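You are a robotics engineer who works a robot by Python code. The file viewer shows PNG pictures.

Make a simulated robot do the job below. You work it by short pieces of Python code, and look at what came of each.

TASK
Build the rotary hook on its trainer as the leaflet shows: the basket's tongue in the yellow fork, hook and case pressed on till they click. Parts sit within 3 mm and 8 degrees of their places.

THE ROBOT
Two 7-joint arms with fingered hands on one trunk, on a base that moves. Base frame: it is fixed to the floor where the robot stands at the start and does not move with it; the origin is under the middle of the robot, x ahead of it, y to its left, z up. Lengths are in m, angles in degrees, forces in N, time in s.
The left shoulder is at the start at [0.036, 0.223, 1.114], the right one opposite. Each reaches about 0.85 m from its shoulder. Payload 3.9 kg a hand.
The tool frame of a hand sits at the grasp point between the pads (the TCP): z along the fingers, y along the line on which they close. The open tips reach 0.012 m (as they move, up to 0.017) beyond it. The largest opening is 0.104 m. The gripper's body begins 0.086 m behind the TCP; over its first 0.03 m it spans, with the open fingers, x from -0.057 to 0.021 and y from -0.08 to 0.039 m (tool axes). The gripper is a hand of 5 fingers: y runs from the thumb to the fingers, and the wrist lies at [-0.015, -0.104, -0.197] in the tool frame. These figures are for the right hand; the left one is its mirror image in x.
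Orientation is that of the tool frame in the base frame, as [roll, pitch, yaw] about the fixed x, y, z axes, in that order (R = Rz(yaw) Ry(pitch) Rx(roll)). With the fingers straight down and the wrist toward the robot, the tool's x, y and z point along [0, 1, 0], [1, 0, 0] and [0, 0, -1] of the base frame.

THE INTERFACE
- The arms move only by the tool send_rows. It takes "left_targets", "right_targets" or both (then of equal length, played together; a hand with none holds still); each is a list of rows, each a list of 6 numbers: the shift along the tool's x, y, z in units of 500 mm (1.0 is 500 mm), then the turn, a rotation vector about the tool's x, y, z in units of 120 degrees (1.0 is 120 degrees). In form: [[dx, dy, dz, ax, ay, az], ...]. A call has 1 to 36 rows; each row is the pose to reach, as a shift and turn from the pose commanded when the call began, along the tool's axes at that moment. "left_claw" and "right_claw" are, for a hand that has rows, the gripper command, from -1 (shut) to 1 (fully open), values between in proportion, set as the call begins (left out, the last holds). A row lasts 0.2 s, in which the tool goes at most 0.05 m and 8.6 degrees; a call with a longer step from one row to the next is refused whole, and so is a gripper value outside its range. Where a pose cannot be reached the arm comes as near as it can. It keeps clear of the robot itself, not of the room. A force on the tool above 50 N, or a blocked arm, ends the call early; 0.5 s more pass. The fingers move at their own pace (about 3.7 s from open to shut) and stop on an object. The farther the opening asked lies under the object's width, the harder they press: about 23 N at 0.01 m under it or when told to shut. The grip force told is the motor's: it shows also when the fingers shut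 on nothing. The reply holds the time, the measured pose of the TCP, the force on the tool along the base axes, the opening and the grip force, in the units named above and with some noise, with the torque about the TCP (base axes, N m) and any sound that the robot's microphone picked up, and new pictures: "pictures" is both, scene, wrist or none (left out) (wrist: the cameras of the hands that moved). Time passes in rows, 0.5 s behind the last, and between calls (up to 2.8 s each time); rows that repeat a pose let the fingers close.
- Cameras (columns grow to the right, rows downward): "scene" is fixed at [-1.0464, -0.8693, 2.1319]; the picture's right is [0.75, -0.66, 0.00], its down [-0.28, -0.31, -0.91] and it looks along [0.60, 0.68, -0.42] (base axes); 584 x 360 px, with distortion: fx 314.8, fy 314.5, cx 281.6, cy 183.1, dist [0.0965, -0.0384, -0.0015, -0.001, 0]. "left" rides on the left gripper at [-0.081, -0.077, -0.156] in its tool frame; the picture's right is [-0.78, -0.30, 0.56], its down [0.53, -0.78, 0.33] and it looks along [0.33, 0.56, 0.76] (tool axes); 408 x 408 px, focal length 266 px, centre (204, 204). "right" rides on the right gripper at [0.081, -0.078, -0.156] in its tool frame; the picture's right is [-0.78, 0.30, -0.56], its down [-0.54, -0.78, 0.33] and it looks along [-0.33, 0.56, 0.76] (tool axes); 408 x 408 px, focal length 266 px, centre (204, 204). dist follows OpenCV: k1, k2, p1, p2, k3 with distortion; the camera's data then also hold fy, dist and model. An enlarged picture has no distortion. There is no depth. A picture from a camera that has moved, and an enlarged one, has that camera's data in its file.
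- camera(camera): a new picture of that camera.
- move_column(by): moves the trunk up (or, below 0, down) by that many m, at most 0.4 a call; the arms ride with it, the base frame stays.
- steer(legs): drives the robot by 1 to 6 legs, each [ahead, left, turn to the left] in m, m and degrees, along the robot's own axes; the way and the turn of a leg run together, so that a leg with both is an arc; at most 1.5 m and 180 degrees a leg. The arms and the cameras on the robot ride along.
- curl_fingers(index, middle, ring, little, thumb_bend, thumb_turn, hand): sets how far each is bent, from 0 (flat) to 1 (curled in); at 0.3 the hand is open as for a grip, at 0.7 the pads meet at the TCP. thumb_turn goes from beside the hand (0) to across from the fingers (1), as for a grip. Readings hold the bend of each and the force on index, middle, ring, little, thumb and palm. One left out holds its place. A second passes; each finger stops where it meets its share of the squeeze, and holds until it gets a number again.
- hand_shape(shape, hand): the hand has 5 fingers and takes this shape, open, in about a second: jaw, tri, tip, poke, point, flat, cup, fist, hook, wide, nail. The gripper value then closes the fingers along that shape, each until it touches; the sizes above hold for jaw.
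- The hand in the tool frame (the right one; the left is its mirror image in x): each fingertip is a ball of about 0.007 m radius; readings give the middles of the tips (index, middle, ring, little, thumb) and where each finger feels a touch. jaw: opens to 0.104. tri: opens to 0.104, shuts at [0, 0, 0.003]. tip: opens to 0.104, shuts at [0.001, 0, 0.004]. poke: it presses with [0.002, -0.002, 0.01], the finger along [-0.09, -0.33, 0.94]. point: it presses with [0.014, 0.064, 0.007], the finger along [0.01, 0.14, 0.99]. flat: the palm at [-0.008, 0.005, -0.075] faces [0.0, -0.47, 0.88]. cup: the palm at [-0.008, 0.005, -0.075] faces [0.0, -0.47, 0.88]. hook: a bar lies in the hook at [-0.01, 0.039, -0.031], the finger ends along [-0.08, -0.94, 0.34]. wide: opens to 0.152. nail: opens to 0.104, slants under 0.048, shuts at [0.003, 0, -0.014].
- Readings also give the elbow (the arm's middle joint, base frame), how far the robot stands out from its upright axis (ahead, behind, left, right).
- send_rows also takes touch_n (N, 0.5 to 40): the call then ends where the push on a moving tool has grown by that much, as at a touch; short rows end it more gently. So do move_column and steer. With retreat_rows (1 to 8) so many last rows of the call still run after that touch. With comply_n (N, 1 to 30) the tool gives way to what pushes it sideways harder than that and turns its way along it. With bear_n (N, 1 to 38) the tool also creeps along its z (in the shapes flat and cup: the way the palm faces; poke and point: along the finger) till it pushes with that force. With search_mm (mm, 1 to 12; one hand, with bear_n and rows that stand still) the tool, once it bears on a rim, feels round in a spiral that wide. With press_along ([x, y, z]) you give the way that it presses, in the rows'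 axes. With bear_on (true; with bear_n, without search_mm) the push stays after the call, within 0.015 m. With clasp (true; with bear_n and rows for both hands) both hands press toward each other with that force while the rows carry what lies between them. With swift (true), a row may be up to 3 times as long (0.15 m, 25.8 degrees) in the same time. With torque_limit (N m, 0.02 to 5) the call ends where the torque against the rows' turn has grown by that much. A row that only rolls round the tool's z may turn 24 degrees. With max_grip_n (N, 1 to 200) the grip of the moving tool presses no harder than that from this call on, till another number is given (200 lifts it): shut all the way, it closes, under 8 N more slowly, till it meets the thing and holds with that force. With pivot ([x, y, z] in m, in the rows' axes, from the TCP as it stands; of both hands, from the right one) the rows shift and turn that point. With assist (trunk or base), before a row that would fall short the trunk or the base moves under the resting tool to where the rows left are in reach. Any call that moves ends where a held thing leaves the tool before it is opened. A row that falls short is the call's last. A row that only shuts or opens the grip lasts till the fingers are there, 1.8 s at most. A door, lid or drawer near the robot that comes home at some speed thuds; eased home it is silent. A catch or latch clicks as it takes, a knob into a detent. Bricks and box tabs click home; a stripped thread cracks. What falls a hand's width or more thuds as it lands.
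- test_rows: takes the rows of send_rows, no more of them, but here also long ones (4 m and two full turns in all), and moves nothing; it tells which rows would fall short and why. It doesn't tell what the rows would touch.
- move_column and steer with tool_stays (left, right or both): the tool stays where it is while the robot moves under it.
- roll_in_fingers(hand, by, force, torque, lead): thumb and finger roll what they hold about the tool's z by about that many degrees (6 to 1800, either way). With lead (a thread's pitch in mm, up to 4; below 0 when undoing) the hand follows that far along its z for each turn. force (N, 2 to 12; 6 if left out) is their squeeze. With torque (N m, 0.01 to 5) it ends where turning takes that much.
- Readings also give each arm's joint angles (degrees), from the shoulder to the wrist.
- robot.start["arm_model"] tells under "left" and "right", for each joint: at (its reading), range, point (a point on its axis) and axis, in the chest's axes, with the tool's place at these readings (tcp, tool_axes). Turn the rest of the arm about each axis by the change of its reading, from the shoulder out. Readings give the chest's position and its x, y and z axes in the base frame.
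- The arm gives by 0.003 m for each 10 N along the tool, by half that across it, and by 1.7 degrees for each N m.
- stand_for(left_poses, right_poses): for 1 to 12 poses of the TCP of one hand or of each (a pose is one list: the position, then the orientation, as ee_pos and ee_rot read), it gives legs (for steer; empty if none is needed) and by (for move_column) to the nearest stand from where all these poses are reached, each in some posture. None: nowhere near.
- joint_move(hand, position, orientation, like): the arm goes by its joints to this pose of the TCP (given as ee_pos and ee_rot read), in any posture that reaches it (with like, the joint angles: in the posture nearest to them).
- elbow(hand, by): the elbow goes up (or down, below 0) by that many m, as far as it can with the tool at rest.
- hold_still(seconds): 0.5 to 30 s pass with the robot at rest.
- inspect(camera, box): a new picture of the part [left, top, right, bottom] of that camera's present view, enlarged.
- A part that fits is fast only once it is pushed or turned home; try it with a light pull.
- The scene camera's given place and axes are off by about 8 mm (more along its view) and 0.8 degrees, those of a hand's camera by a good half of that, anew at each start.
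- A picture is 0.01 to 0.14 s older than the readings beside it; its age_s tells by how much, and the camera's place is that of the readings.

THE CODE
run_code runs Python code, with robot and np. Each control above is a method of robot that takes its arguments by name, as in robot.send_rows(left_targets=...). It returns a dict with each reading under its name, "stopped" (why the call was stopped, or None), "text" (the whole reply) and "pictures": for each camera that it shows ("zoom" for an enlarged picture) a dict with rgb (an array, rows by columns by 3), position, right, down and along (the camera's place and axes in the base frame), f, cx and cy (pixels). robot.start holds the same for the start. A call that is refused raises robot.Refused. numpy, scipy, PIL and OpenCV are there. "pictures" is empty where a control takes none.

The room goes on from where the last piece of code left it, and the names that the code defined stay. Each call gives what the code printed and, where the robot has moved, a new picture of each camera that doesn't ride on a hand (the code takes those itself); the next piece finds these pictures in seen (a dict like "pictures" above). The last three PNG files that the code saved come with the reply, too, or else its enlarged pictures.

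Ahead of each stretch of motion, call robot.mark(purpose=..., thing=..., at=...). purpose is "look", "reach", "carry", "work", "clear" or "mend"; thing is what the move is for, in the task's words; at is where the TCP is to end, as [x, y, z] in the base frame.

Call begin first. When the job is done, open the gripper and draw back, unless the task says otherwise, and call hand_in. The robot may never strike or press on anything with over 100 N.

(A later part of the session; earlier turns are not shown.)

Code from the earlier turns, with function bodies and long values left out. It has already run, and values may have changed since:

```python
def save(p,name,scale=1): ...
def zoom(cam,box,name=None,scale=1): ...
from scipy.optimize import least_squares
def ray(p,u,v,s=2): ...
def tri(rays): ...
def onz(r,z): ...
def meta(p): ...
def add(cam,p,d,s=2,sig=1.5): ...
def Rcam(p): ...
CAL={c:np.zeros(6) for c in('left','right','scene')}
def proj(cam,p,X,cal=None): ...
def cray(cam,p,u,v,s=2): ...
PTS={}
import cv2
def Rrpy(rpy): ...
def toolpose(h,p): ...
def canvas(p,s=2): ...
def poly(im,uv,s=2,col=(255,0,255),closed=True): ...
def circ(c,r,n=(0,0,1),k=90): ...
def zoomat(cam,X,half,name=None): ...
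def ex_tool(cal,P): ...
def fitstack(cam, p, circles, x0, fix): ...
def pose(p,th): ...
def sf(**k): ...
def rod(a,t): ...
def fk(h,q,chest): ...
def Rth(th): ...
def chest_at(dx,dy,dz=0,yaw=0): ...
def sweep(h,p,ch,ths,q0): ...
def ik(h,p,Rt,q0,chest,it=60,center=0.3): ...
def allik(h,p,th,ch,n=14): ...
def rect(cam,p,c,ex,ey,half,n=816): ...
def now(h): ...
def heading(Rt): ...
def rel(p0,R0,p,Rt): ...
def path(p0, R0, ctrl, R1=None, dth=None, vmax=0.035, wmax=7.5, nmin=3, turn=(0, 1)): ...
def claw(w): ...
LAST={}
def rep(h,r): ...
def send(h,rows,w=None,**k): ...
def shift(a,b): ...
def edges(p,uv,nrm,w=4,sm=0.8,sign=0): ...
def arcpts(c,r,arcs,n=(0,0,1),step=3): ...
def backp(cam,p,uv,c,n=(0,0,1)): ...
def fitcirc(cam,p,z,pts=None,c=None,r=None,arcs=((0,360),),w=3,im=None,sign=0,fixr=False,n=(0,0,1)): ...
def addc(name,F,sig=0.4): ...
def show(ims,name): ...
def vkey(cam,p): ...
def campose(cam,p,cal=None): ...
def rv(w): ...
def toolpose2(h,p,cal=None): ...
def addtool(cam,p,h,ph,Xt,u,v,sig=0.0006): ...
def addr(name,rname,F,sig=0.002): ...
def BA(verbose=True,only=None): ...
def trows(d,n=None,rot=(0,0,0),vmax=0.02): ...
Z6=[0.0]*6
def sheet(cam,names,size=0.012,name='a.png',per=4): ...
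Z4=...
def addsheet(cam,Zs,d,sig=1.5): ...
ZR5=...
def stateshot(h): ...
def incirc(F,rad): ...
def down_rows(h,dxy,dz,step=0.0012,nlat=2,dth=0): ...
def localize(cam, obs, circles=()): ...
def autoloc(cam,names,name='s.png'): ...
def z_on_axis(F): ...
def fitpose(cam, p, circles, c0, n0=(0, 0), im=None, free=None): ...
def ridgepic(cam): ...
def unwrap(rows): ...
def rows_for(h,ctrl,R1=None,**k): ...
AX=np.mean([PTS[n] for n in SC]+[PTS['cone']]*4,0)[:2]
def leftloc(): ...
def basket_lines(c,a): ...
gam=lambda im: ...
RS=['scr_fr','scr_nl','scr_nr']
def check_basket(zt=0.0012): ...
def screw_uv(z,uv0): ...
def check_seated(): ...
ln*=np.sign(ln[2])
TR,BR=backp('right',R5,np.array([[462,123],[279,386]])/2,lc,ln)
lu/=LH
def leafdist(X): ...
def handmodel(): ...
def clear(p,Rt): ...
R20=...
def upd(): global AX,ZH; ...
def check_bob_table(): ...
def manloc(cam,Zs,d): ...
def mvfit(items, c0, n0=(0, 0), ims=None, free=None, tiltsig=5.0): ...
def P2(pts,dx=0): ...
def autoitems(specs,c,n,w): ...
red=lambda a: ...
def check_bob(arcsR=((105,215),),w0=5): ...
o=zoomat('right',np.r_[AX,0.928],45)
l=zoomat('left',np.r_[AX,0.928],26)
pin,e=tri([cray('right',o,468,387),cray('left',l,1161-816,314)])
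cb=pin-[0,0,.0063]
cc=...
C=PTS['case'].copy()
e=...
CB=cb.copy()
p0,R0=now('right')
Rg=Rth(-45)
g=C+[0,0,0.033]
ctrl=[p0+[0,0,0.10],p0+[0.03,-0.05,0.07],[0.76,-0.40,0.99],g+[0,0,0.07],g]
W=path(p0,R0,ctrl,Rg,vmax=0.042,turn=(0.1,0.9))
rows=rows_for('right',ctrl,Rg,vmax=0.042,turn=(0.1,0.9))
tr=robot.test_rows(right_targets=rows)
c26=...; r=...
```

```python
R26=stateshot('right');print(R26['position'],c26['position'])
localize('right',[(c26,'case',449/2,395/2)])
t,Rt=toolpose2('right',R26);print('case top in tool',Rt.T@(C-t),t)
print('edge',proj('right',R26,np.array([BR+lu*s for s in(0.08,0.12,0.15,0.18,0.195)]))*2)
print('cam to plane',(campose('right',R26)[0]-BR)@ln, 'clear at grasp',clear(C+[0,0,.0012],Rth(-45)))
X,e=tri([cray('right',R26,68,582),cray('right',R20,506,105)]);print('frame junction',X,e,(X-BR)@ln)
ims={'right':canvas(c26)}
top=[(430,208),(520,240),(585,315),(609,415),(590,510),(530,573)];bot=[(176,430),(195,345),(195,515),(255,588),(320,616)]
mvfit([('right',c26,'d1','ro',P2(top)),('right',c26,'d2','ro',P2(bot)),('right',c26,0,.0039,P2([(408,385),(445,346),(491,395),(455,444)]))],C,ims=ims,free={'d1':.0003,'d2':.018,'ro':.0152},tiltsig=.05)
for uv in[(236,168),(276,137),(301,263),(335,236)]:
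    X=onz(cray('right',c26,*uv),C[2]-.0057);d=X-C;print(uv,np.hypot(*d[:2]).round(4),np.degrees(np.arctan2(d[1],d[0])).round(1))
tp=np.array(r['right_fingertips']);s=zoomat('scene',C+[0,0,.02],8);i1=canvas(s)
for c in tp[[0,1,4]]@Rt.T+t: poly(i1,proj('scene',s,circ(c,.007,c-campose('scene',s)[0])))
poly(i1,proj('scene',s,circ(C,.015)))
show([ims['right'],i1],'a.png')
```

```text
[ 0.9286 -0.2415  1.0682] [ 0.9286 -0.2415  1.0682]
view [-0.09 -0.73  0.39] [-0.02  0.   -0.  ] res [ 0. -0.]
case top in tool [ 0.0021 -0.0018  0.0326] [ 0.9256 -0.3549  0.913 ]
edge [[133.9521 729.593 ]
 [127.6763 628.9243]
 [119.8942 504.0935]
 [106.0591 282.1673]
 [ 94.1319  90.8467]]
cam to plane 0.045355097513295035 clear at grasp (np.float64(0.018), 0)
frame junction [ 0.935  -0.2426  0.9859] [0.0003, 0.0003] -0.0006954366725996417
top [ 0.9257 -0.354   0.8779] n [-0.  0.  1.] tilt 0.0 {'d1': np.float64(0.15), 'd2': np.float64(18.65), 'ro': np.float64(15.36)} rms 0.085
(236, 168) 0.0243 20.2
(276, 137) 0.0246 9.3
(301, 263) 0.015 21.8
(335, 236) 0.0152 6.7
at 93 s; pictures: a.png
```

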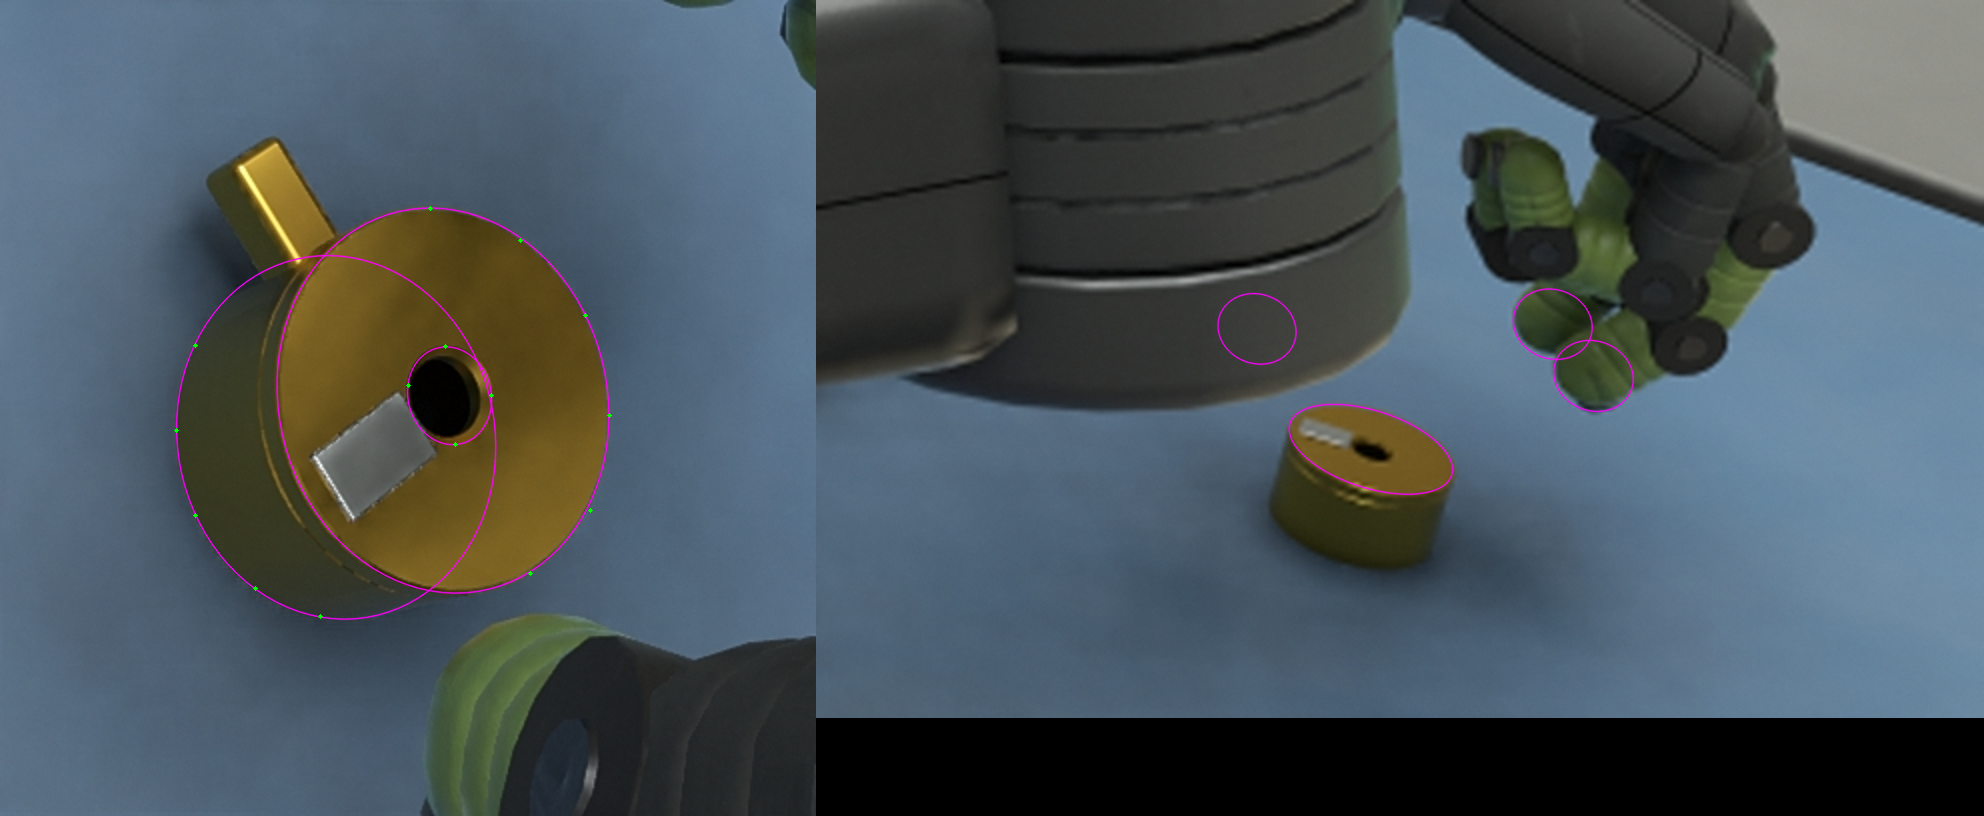

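```python
t,Rt=toolpose2('right',R26);Rg=Rth(-45);g=C-Rg@[-0.0005,-0.0005,0.0012]
rows=[rel(t,Rt,*w) for w in path(t,Rt,[g+[0,0,0.02],g],Rg,vmax=0.0055)]
r=send('right',rows,touch_n=3)
def check_case_table():
    R_=stateshot('right');t,Rt=toolpose2('right',R_);c=zoomat('right',C-[0,0,.005],50);s=zoomat('scene',C+[0,0,.008],8);i1=canvas(s);i0=canvas(c)
    for X in np.array(LAST['right']['right_fingertips'])[[0,1,4]]@Rt.T+t: poly(i1,proj('scene',s,circ(X,.007,X-campose('scene',s)[0])))
    poly(i0,proj('right',c,circ(C,.0039)));poly(i1,proj('scene',s,circ(C,.015)))
    show([i0,i1],'a.png');return R_,c,s
R27,c27,s27=check_case_table()
```

```text
stopped: None | t 95.5 | pose [ 0.9272 -0.351   0.8822] th -45.1 z-axis [-0.0001 -0.0032 -1.    ]
   right_ee_pos [0.9288, -0.3512, 0.8821]
   right_ee_rot [179.9, 0.1, 44.9]
   right_force [-0.1, -1.4, 0.4]
   right_torque [0.03, 0.04, 0.05]
   right_opening 0.0436
   right_grip_force 0.0
   right_shape tri
   right_bend [0.52, 0.52, 0.95, 0.96, 0.53, 1.0]
   right_finger forces [0.0, 0.0, 0.0, 0.1, 0.0, 0.0]
   right_fingertips [[0.007, 0.0298, 0.0038], [-0.0092, 0.031, 0.0047], [-0.0241, -0.0062, -0.0549], [-0.0363, -0.0103, -0.0625], [-0.0004, -0.032, 0.0029]]
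   right_joint angles [103.6, 37.4, -113.9, 64.0, 66.7, -66.2, 81.1]
   right_elbow [0.5626, -0.3903, 1.1442]
   right joints allow a turn about the tool's z of [50.0, -90.0]
   robot x, y, heading [0.2619, 0.0231, 0.1]
   chest position [0.258, 0.0222, 1.1176]
at 96 s; pictures: scene, a.png
```

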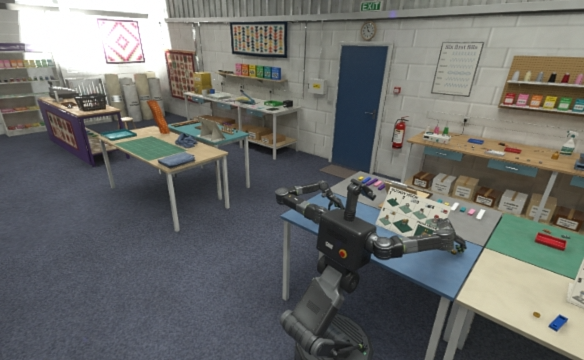

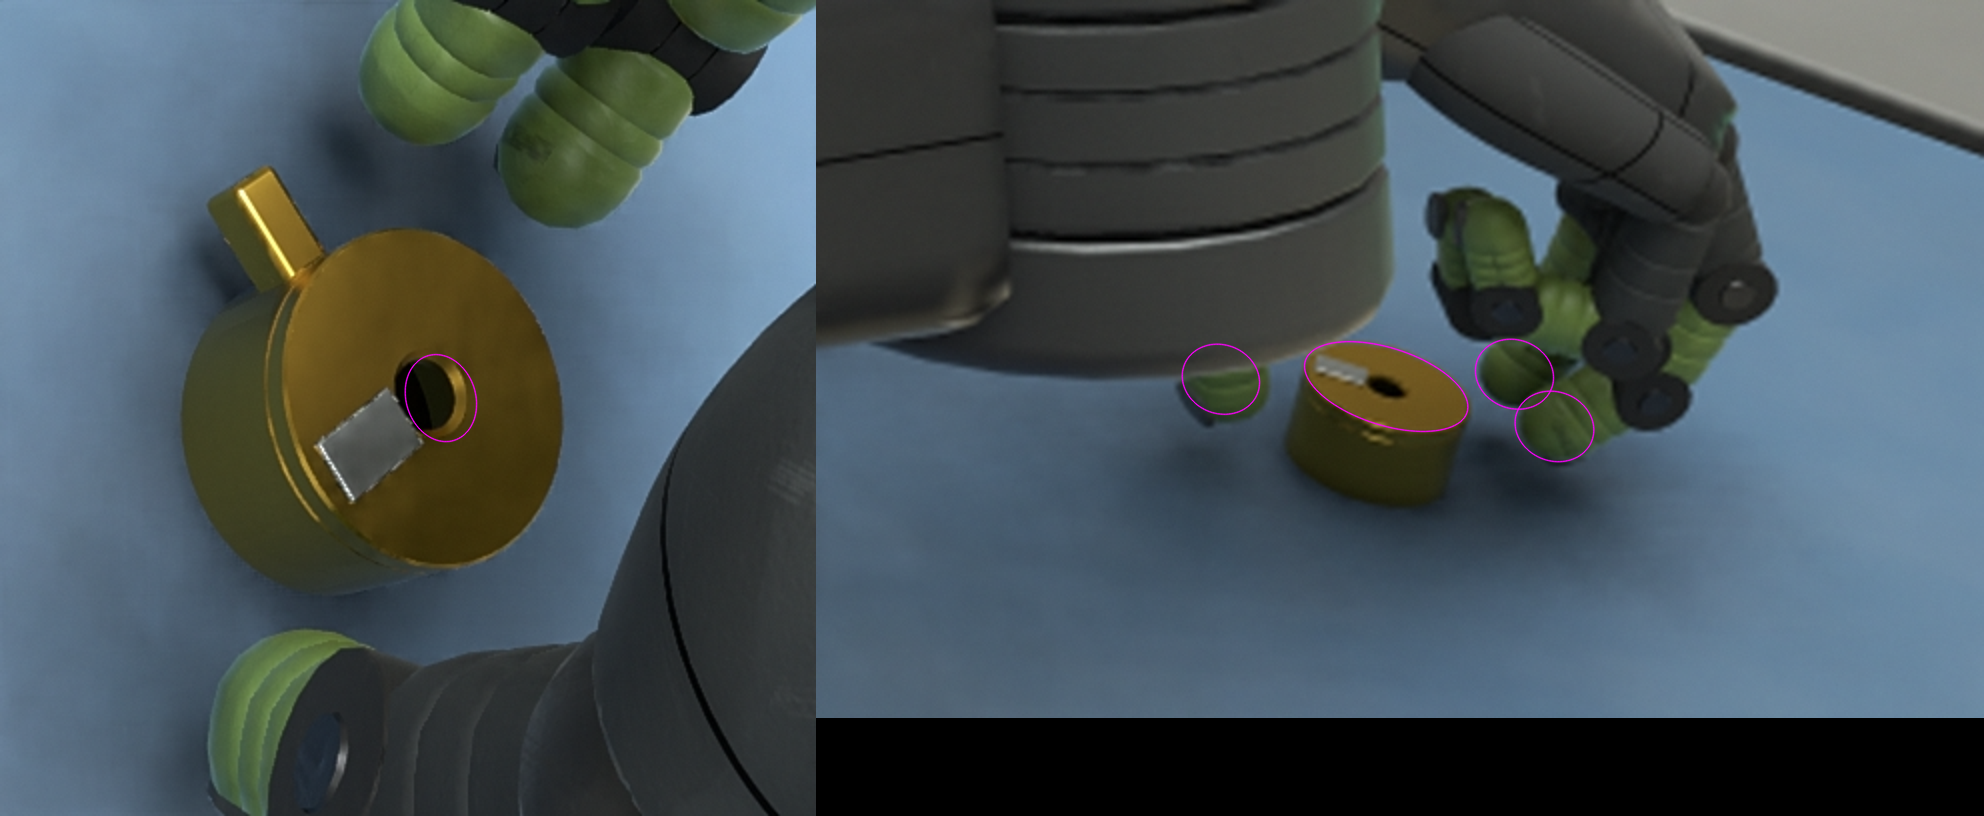

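```python
localize('right',[(c27,'case',431/2,393.5/2)])
t,Rt=toolpose2('right',R27);bt=Rt.T@(C-t);print('case top in tool',bt,t)
corr=bt-[-0.0007,-0.0005,0.0010];print(corr)
row=[*(corr/0.5).tolist(),0,0,0]
r=send('right',[row]*9,w=0.0,max_grip_n=8)
R28,c28,s28=check_case_table()
```

```text
view [-0.63 -0.55  0.41] [-0.01  0.01 -0.01] res [0. 0.]
case top in tool [-0.0011  0.      0.0022] [ 0.9265 -0.3516  0.8826]
[-0.0004  0.0005  0.0012]
stopped: None | t 97.4 | pose [ 0.9276 -0.3515  0.8815] th -45.0 z-axis [ 0.0005 -0.0049 -1.    ]
   right_ee_pos [0.9287, -0.3525, 0.8811]
   right_ee_rot [179.9, 0.1, 44.9]
   right_force [0.4, 0.0, 0.7]
   right_mean force [0.17, -0.18, 0.21]
   right_torque [0.02, 0.02, -0.01]
   right_opening 0.0199
   right_grip_force 5.5
   right_shape tri
   right_bend [0.61, 0.61, 0.99, 1.0, 0.63, 1.0]
   right_finger forces [4.6, 2.8, 0.1, 0.0, 7.1, 0.1]
   right_fingertips [[0.009, 0.0174, 0.0055], [-0.0099, 0.0193, 0.0043], [-0.0243, -0.007, -0.0604], [-0.0366, -0.0076, -0.0671], [-0.0014, -0.0208, 0.0044]]
   right_touch [[0.007, 0.0128, 0.0039], [-0.0068, 0.0152, 0.0042], None, None, [-0.0007, -0.0148, 0.0052]]
   right_joint angles [103.6, 37.6, -113.9, 64.1, 66.6, -66.2, 81.0]
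   right_elbow [0.5646, -0.3862, 1.1462]
   right joints allow a turn about the tool's z of [50.0, -90.0]
   robot x, y, heading [0.2619, 0.0231, 0.1]
   chest position [0.258, 0.0223, 1.1176]
at 97 s; pictures: scene, a.png
```

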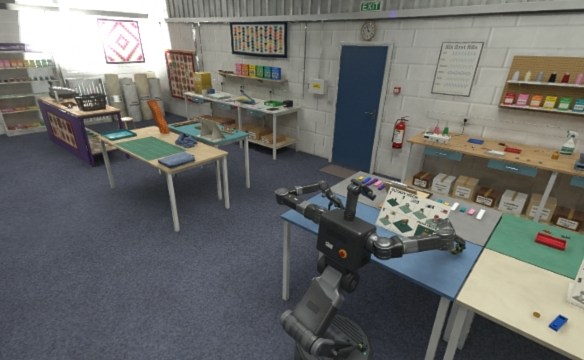

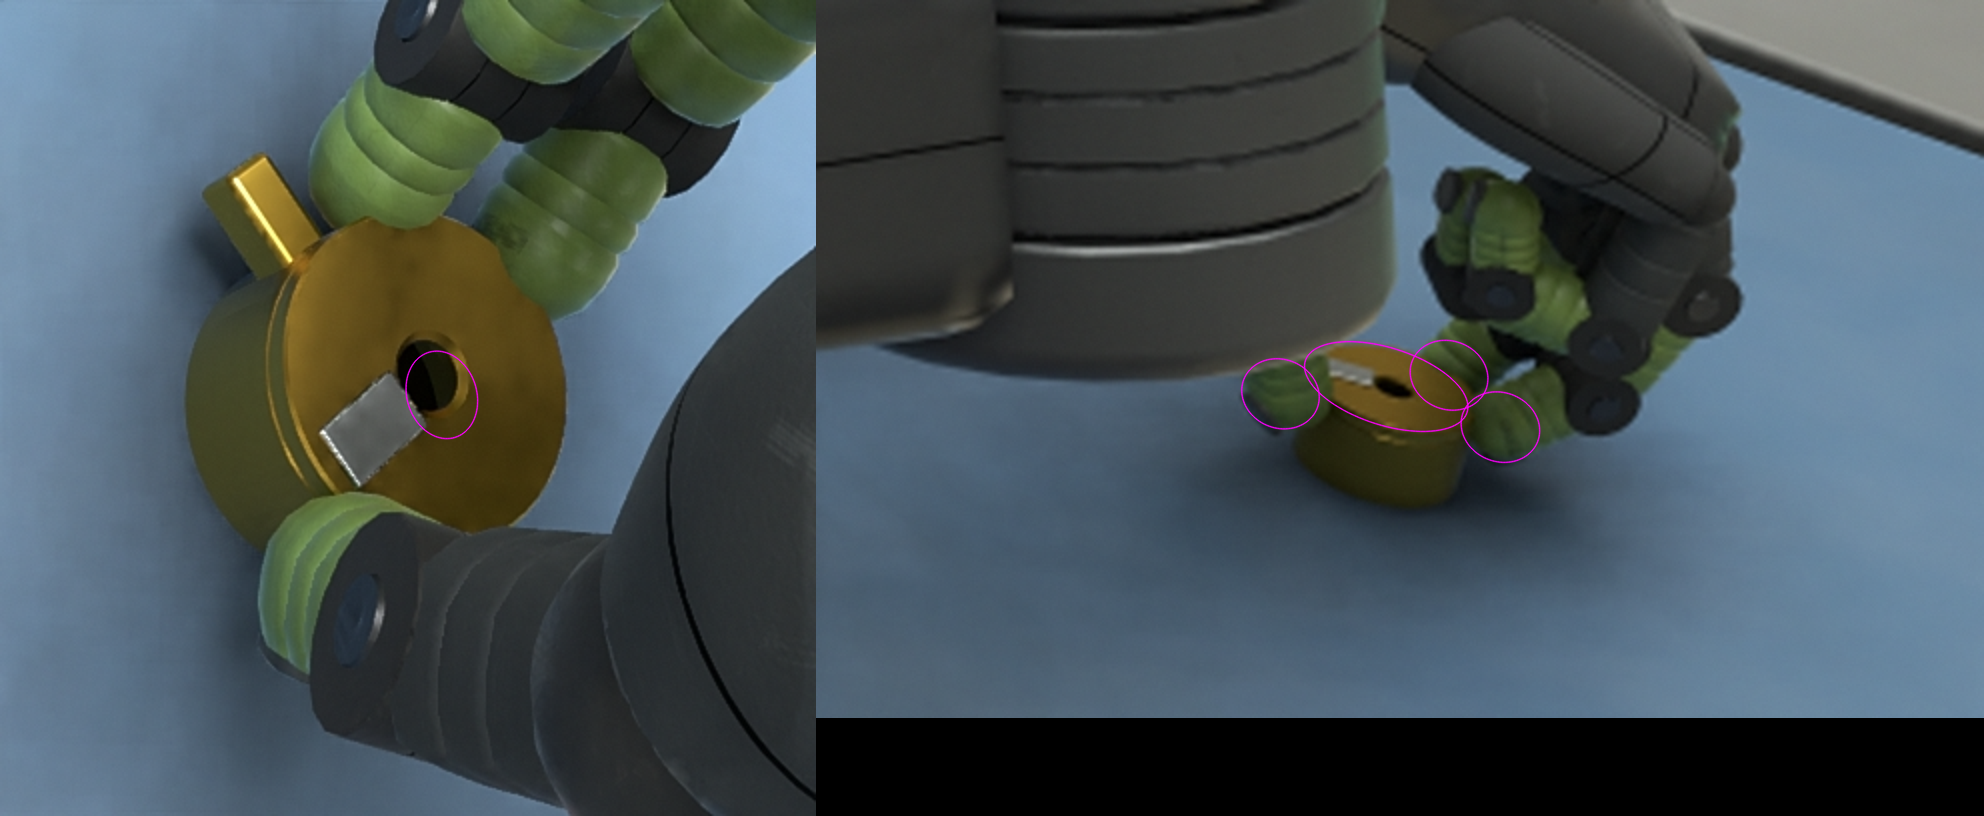

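```python
CAL[vkey('right',R28)]=CAL[vkey('right',R27)]
t,Rt=toolpose2('right',R28);X=onz(cray('right',c28,433.5,376),C[2]);CT=Rt.T@(X-t);print('case in tool',CT)
d=onz(cray('right',c28,246.5,166),C[2]-.0057)-X;LUG=np.degrees(np.arctan2(d[1],d[0]))-heading(Rt);print('lug rel',LUG,np.hypot(*d[:2]))
thT=186.1-LUG;print(thT)
robot.mark(purpose='carry',thing='case',at=[0.659,0.127,0.943])
p0,R0=now('right');Rg=Rth(thT);g=np.r_[CB[:2]-[0.0015,-0.0005],0.9645]-Rg@[CT[0],CT[1],0]
ctrl=[p0+[0,0,0.11],[0.76,-0.36,1.0],[0.73,-0.03,1.02],g+[0,0,0.06],g];kw=dict(dth=thT-heading(R0),wmax=8.0,turn=(0.06,0.92),vmax=0.036)
W=path(p0,R0,ctrl,Rg,**kw);print(min(clear(*w) for w in W),[w[0].round(3) for w in W[:3]+W[-3:]])
rows=rows_for('right',ctrl,Rg,**kw);tr=robot.test_rows(right_targets=rows);print(len(rows),tr['text'])
if tr['text'].startswith('every row') and min(clear(*w) for w in W)[0]>0.015:
    r=send('right',rows)
    R29=stateshot('right');save(R29,'r.png',2);t,Rt=now('right')
    Z29,ob29=autoloc('right',RS);leftloc();c29=zoomat('right',t-[0,0,0.016],55);l29=zoomat('left',np.r_[AX-[.004,0],0.946],30)
    show([gam(canvas(c29)),gam(canvas(l29))],'a.png')
```

```text
case in tool [-0.0007  0.0006  0.0016]
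lug rel 62.663286671454955 0.024710556082158726
123.43671332854504
(np.float64(0.023), 0) [array([ 0.927, -0.352,  0.893]), array([ 0.92 , -0.351,  0.916]), array([ 0.904, -0.346,  0.939]), array([0.664, 0.11 , 0.989]), array([0.659, 0.124, 0.976]), array([0.658, 0.127, 0.964])]
25 every row is in reach
right fingertips at the last pose, as now bent (base frame): [[0.641, 0.136, 0.962], [0.655, 0.147, 0.963], [0.682, 0.134, 1.028], [0.692, 0.139, 1.034], [0.67, 0.11, 0.963]]
stopped: None | t 102.9 | pose [0.6574 0.1273 0.9674] th 123.4 z-axis [ 0.0034  0.0103 -0.9999]
   right_ee_pos [0.6583, 0.1261, 0.9669]
   right_ee_rot [179.6, 0.4, -146.6]
   right_force [-0.2, 0.2, 0.3]
   right_torque [0.0, -0.01, -0.01]
   right_opening 0.0199
   right_grip_force 7.4
   right_shape tri
   right_bend [0.61, 0.61, 1.0, 1.0, 0.62, 1.0]
   right_finger forces [5.6, 3.5, 0.1, 0.1, 8.5, 0.1]
   right_fingertips [[0.009, 0.0174, 0.0055], [-0.0091, 0.0188, 0.003], [-0.0255, -0.0043, -0.065], [-0.0371, -0.0059, -0.0699], [-0.0009, -0.0189, 0.0036]]
   right_touch [[0.0061, 0.0133, 0.0051], [-0.0073, 0.0151, 0.0037], None, None, [-0.0002, -0.0144, 0.0028]]
   right_joint angles [100.8, 10.1, -88.5, 83.1, 124.7, -69.5, -55.0]
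   right_elbow [0.623, -0.2407, 1.151]
   right joints allow a turn about the tool's z of [150.0, -90.0]
   robot x, y, heading [0.2619, 0.0231, 0.1]
   chest position [0.2565, 0.0233, 1.1171]
view [ 0.22 -1.76 -0.93] [-0.03 -0.01  0.08] res [-0.  -0.  -0.3 -0.3  0.2  0.3]
view [ 0.58 -0.23 -0.29] [ 0.04 -0.05  0.03] res [-0.4 -0.4  0.5 -0.1 -0.2  0.5]
at 103 s; pictures: scene, r.png, s.png, a.png
```

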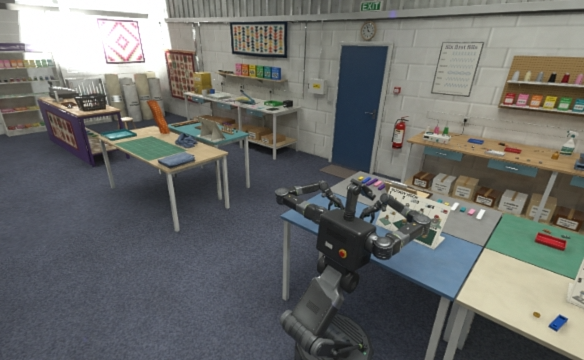

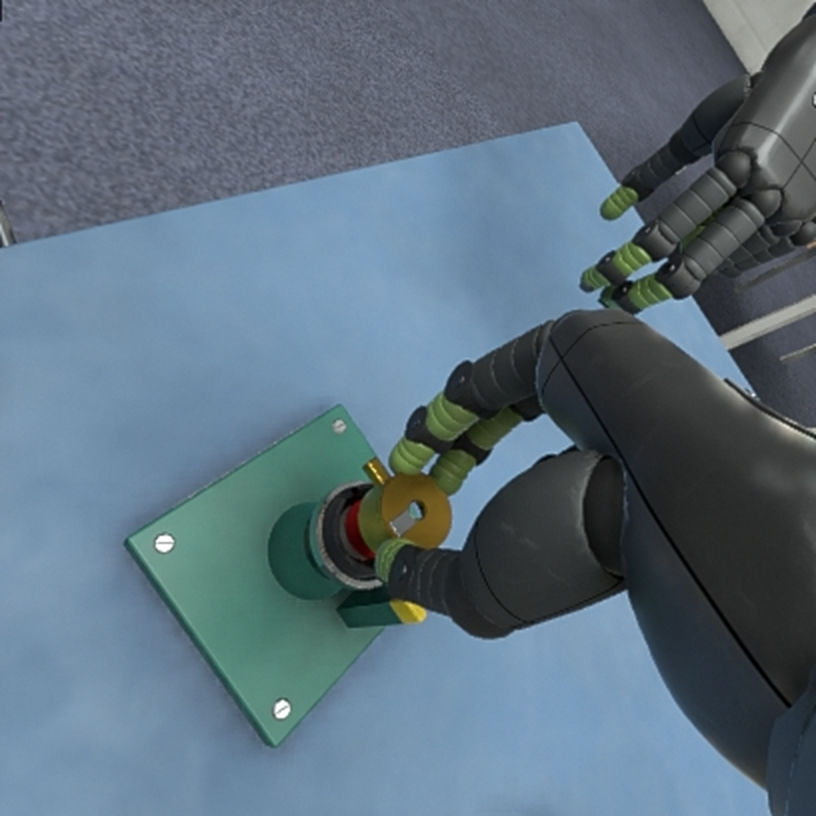

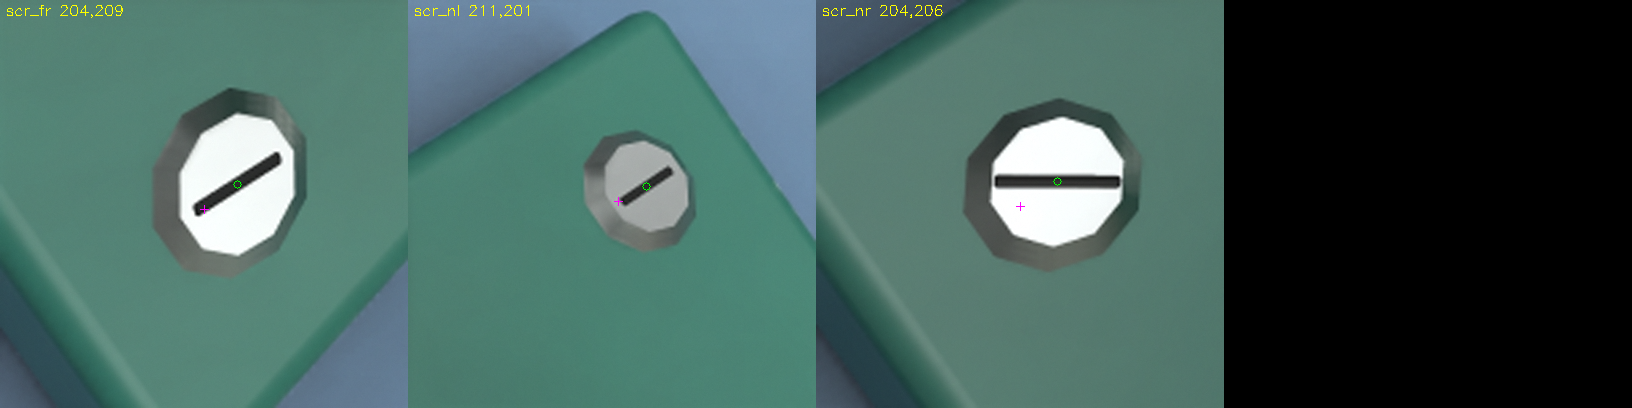

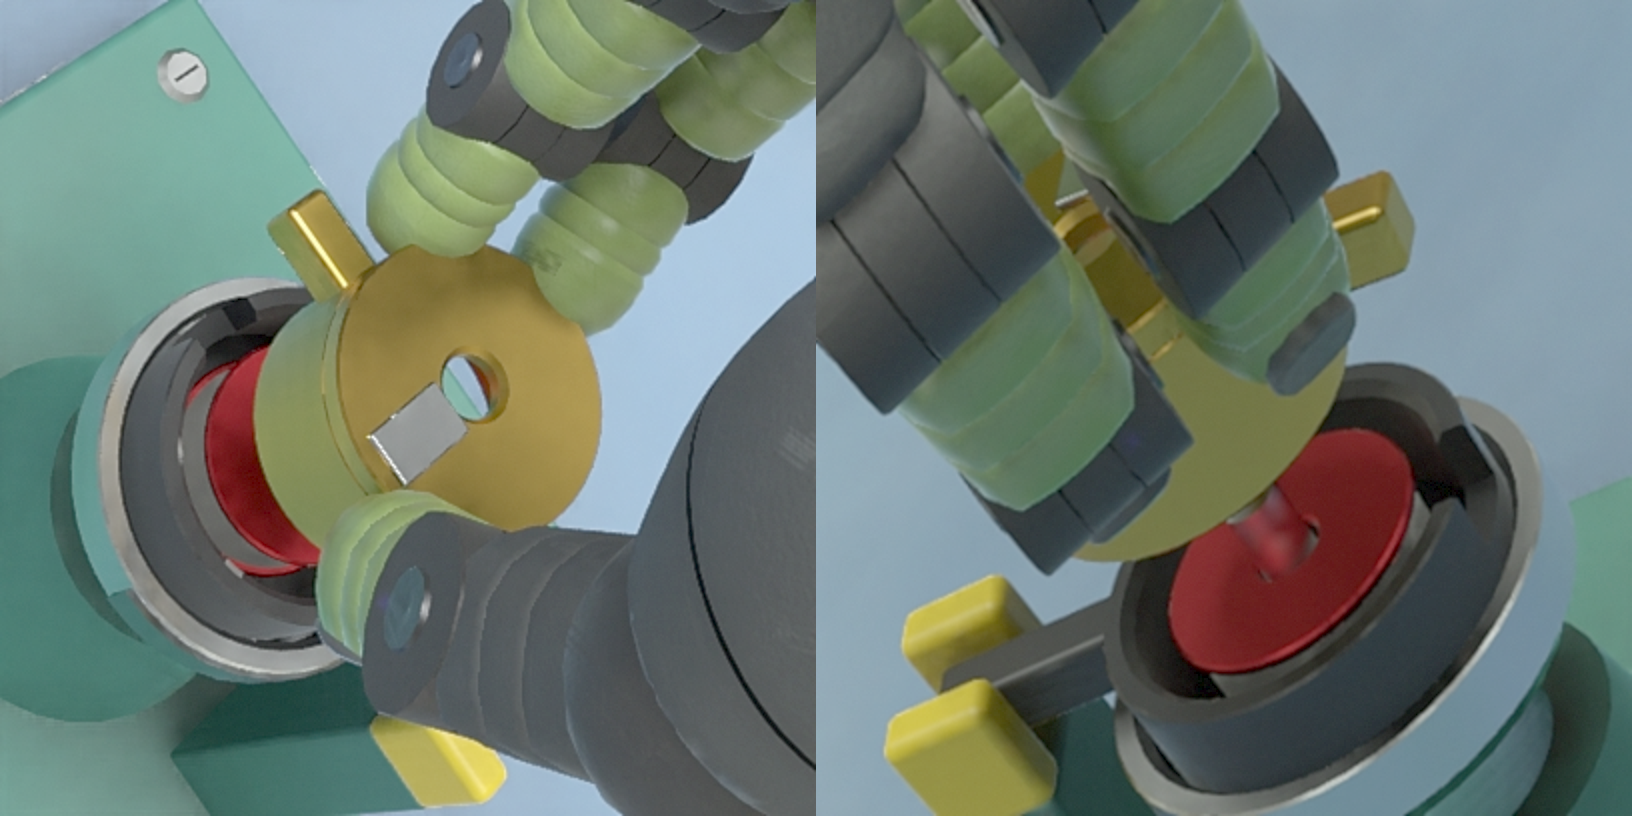

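```python
# sizes from the pictures on the table
mvfit([('right',c27,'d1','ro',P2([(400,228),(480,255),(540,325),(563,420),(545,505),(490,557)])),('right',c27,'d2','ro',P2([(181,420),(198,340),(200,500),(255,570),(320,594)])),('right',c27,0,'rh',P2([(395,385),(427,350),(468,395),(437,437)])),
       ('left',Z4['case'],'d1','ro',np.array([(1065,908),(1025,927),(985,969),(955,1020),(943,1065)],float)-816),('left',Z4['case'],'d2','ro',np.array([(1190,1030),(1175,1080),(1140,1135),(1100,1170),(1072,1180)],float)-816)],C,free={'d1':.0003,'d2':.018,'ro':.0152,'rh':.0039},tiltsig=.05)
ims={'right':gam(canvas(c29)),'left':gam(canvas(l29))}
it=[('right',c29,.0002,.0152,P2([(500,250),(590,342),(602,405),(590,470),(555,521)])),('right',c29,.0182,.0152,P2([(255,415),(268,350),(295,315),(268,485),(300,535)])),('right',c29,0,.0039,P2([(441,376),(468,345),(509,388),(482,424)])),
    ('left',l29,.0182,.0152,P2([(1346,360),(1330,415),(1290,470),(1230,522),(1170,552),(1105,562)],816)),('left',l29,0,.0039,P2([(1057,230),(1080,206)],816))]
c,n=mvfit(it,t,ims=ims)
cb2,_=mvfit(autoitems([('left',l29,0,.0187,((205,250),(15,60))),('right',c29,0,.0187,((205,290),))],CB,[0,0,1],3),CB,ims=ims,tiltsig=.1)
lug,e=tri([cray('right',c29,292,211),cray('left',l29,1382-816,211)]);d=lug-(c-n*.0057);print('lug corner',np.hypot(*d[:2]),np.degrees(np.arctan2(d[1],d[0]))%360,d[2],e)
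lug2,e=tri([cray('right',c29,292,211),cray('left',l29,1388-816,171)]);d=lug2-(c-n*.0057);print('lug corner',np.hypot(*d[:2]),np.degrees(np.arctan2(d[1],d[0]))%360,d[2],e)
lug3,e=tri([cray('right',c29,321,189),cray('left',l29,1382-816,211)]);d=lug3-(c-n*.0057);print('lug corner',np.hypot(*d[:2]),np.degrees(np.arctan2(d[1],d[0]))%360,d[2],e)
t,Rt=toolpose2('right',R29);print('in tool',Rt.T@(c-t),Rt.T@n,'bottom',c-n*.0182,CB)
show([ims['right'],ims['left']],'a.png')
```

```text
top [ 0.9258 -0.3523  0.8806] n [0.0001 0.0001 1.    ] tilt 0.0 {'d1': np.float64(0.5), 'd2': np.float64(18.89), 'ro': np.float64(15.24), 'rh': np.float64(3.94)} rms 0.078
top [0.6577 0.1269 0.9644] n [-0.0724  0.0103  0.9973] tilt 4.2 {} rms 0.183
top [0.659  0.1271 0.9311] n [0.0003 0.0004 1.    ] tilt 0.0 {} rms 0.173
lug corner 0.023722951316943464 185.89681205690272 -0.0035556197798375377 [0.0006, 0.0006]
lug corner 0.02452713796870541 189.51377527149467 -0.00169275318675699 [0.0, 0.0]
lug corner 0.024638622251469684 179.25371592548427 -0.0015812624000050013 [0.0, 0.0]
in tool [-0.0009  0.0011  0.0021] [ 0.0465  0.0547 -0.9974] bottom [0.659  0.1267 0.9462] [0.6592 0.1273 0.9312]
at 103 s; pictures: a.png
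```

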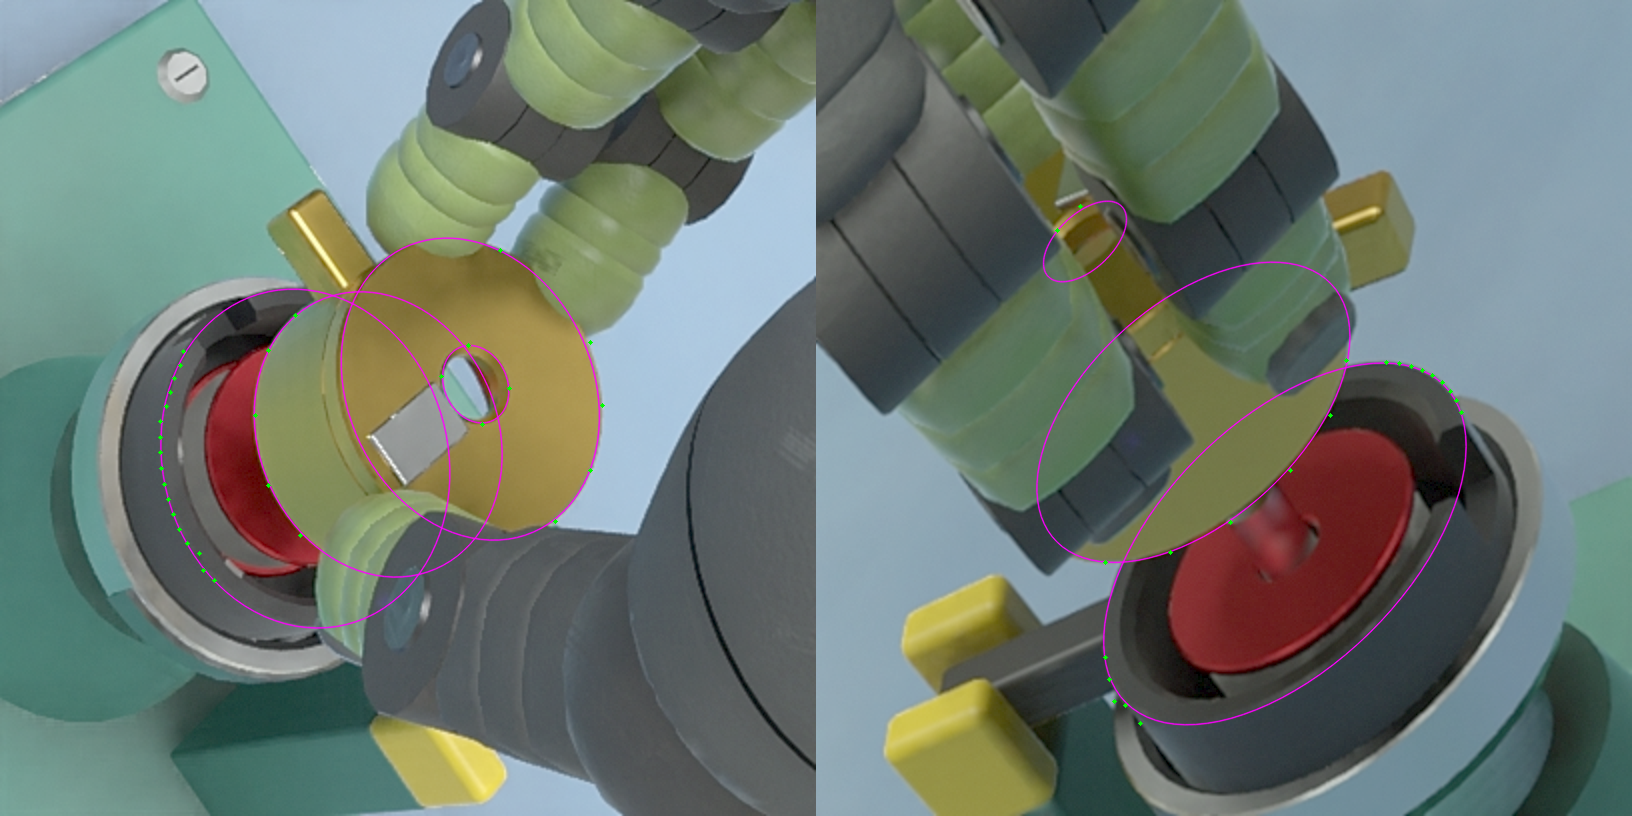

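```python
Rl=Rrpy([0,0,14.6]);C0=np.array([0.9258,-0.3523,0.8806]);CM={}
for k,a,b in(('lugA',(238,189),(177,53)),('lugB',(270,164),(203,64)),('lugAb',(206,207),(157,67)),('la1',(314,447),(115,138)),('la2',(353,502),(110,172)),('la3',(387,388),(172,160)),('la4',(424,440),(167,194))):
    X,e=tri([cray('right',c27,*a),cray('right',ZR5['case'],*b,s=1)]);CM[k]=Rl.T@(X-C0);print(k,(CM[k]*1000).round(1),e)
def casefit(items,points,c0,yaw0,ims=None,n0=(0,0)):
    def un(x):
        Rm=rv(np.array([x[3],x[4],0]))@Rrpy([0,0,np.degrees(x[5])]);return x[:3],Rm
    def res(x):
        c,Rm=un(x);n=Rm[:,2];r=[]
        for cam,p,d,rad,uv in items:
            cc=c-n*d;X=backp(cam,p,uv,cc,n)-cc;Y=cc+X/np.linalg.norm(X,axis=1)[:,None]*rad
            P0=proj(cam,p,Y);T_=proj(cam,p,Y+np.cross(n,X)*0.01)-P0;T_/=np.linalg.norm(T_,axis=1)[:,None]
            r+=list(((uv-P0)*np.c_[-T_[:,1],T_[:,0]]).sum(1)/p['f']*((cc-p['position'])@p['along'])*1000*min(1,np.sqrt(6/len(uv))))
        for cam,p,k,uv in points: r+=list((proj(cam,p,c+Rm@CM[k])[0]-np.array(uv)/2)/p['f']*((c-p['position'])@p['along'])*1000*0.7)
        return np.array(r)
    s=least_squares(res,np.r_[c0,-n0[1],n0[0],np.radians(yaw0)],x_scale=[.001]*3+[.03]*3,loss='soft_l1',f_scale=0.1);c,Rm=un(s.x);n=Rm[:,2]
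    print('top',c,'n',n,'tilt %.1f yaw %.1f'%(np.degrees(np.arccos(n[2])),np.degrees(s.x[5])),'bottom',c-n*.0189,'rms %.3f'%np.sqrt((s.fun**2).mean()))
    if ims:
        for cam,p,d,rad,uv in items:
            poly(ims[cam],proj(cam,p,circ(c-n*d,rad,n)))
            for u,v in uv: cv2.circle(ims[cam],(int(u*2),int(v*2)),2,(0,255,0),-1)
            for k in CM:
                u,v=proj(cam,p,c+Rm@CM[k])[0];cv2.circle(ims[cam],(int(u*2),int(v*2)),2,(255,0,255),-1)
    return c,Rm
yel=lambda a:255*np.clip((a[...,1]-a[...,2])/(a[...,1]+a[...,2]+10),0,0.3)
pts=[('right',c29,'lugA',(292,211)),('right',c29,'lugB',(321,188)),('right',c29,'lugAb',(266,229)),('right',c29,'la1',(368,436)),('right',c29,'la2',(403,486)),('right',c29,'la3',(434,381)),('right',c29,'la4',(468,429)),('left',l29,'lugA',(1388-816,171)),('left',l29,'lugB',(1382-816,211))]
it=[(a,b,{.0002:.0005,.0182:.0189,0:0}[d],{.0152:.01524,.0039:.00394}[rad],uv) for a,b,d,rad,uv in it]
c,Rm=casefit(it,pts,c,186)
ims={'right':gam(canvas(c29)),'left':gam(canvas(l29))}
sp=[('right',c29,.0005,.01524,((0,65),),yel),('right',c29,.0189,.01524,((200,295),),yel),('left',l29,.0189,.01524,((65,190),),yel)]
c,Rm=casefit(autoitems(sp,c,Rm[:,2],3)+[it[2]],pts,c,186,ims)
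t,Rt=toolpose2('right',R29);CT=Rt.T@(c-t);CR=Rt.T@Rm;print(CT,CR[:,2])
show([ims['right'],ims['left']],'a.png')
```

```text
lugA [24.5  2.  -6.2] [0.0, 0.0]
lugB [24.8 -2.7 -6.6] [0.0001, 0.0001]
lugAb [ 24.5   2.3 -11.6] [0.0001, 0.0001]
la1 [ 3.  13.3  0.1] [0.0002, 0.0002]
la2 [-2.8 13.4  0.5] [0.0, 0.0]
la3 [3.  4.  0.3] [0.0001, 0.0001]
la4 [-2.7  4.   0.6] [0.0001, 0.0001]
top [0.6577 0.1266 0.9647] n [-0.0615 -0.0401  0.9973] tilt 4.2 yaw 184.6 bottom [0.6589 0.1273 0.9459] rms 0.146
top [0.6577 0.1265 0.9647] n [-0.0596 -0.0203  0.998 ] tilt 3.6 yaw 184.2 bottom [0.6588 0.1269 0.9459] rms 0.092
[-0.0007  0.0007  0.0017] [ 0.0527  0.0222 -0.9984]
at 103 s; pictures: a.png
```

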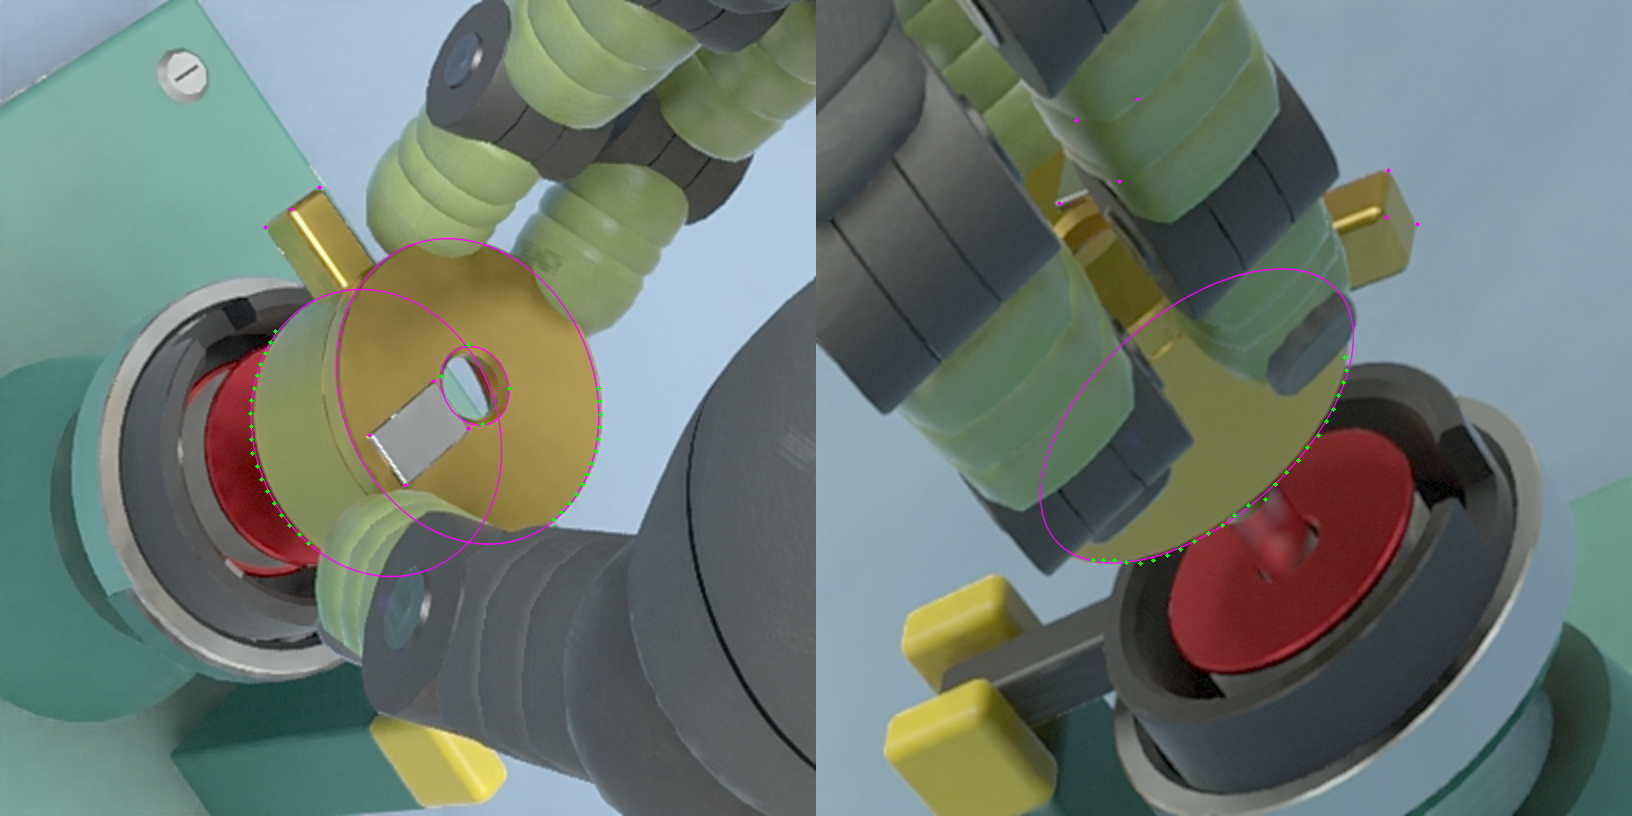

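```python
def case_goal(ztop,yaw=186.5):
    Rg=Rrpy([0,0,yaw])@CR.T;return np.r_[CB[:2],ztop]-Rg@CT,Rg
t,Rt=toolpose2('right',R29);g,Rg=case_goal(CB[2]+0.003+0.0189)
rows=[rel(t,Rt,*w) for w in path(t,Rt,[g+[0,0,0.007],g],Rg,vmax=0.005,turn=(0,0.8))]
r=send('right',rows)
def check_case(arcsL=((70,185),),usebottom=True):
    R_=stateshot('right');autoloc('right',RS);leftloc();t,Rt=toolpose2('right',R_)
    k=c29['f']/265.6;x0=round(204-c29['cx']/k);y0=round(204-c29['cy']/k);w=round(408/k);cz=zoom('right',[x0,y0,x0+w,y0+w])
    lz=zoomat('left',np.r_[AX-[.004,0],t[2]-.015],28);ims={'right':gam(canvas(cz)),'left':gam(canvas(lz))}
    c=t+Rt@CT;Rm=Rt@CR;print('by hand: top',c,'n',Rm[:,2],'bottom',c-Rm[:,2]*.0189,'yaw %.1f'%(np.degrees(np.arctan2(Rm[1,0],Rm[0,0]))%360),'basket',CB)
    for cam,p in(('right',cz),('left',lz)):
        for d,rad in((.0005,.01524),(.0189,.01524),(0,.00394)): poly(ims[cam],proj(cam,p,circ(c-Rm[:,2]*d,rad,Rm[:,2])))
        for k in CM:
            u,v=proj(cam,p,c+Rm@CM[k])[0];cv2.circle(ims[cam],(int(u*2),int(v*2)),2,(255,0,255),-1)
        poly(ims[cam],proj(cam,p,circ(CB,.0187)),col=(0,255,255))
    show([ims['right'],ims['left']],'a.png');return c,Rm,cz,lz,R_
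c,Rm,cz,lz,R30=check_case()
```

```text
stopped: None | t 104.2 | pose [0.66   0.1285 0.9549] th 125.7 z-axis [-0.0593 -0.0105 -0.9982]
   right_ee_pos [0.66, 0.1273, 0.9543]
   right_ee_rot [178.7, -3.1, -144.2]
   right_force [0.0, -1.1, 0.2]
   right_torque [0.0, 0.01, -0.02]
   right_opening 0.0199
   right_grip_force 7.5
   right_shape tri
   right_bend [0.61, 0.61, 1.0, 1.0, 0.62, 1.0]
   right_finger forces [5.7, 3.6, 0.0, 0.0, 8.4, 0.0]
   right_fingertips [[0.009, 0.0174, 0.0055], [-0.0091, 0.0188, 0.003], [-0.0255, -0.0043, -0.065], [-0.0371, -0.0059, -0.0699], [-0.0009, -0.0189, 0.0036]]
   right_touch [[0.0062, 0.0128, 0.0048], [-0.0072, 0.0144, 0.0035], None, None, [0.0003, -0.0143, 0.0028]]
   right_joint angles [98.6, 7.5, -88.2, 77.4, 126.7, -74.0, -58.7]
   right_elbow [0.6223, -0.2254, 1.1308]
   right joints allow a turn about the tool's z of [140.0, -70.0]
   robot x, y, heading [0.2619, 0.0231, 0.1]
   chest position [0.2564, 0.0234, 1.1171]
view [ 0.58 -1.48  0.72] [-0.03 -0.02  0.12] res [ 0.2  0.2 -0.4 -0.4  0.1  0.1]
view [ 0.57 -0.22 -0.26] [ 0.04 -0.06  0.03] res [-0.5 -0.5  0.6 -0.1 -0.2  0.5]
by hand: top [0.6604 0.1279 0.9539] n [ 0.0032 -0.0018  1.    ] bottom [0.6604 0.1279 0.935 ] yaw 186.6 basket [0.6592 0.1273 0.9312]
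at 104 s; pictures: scene, s.png, a.png
```

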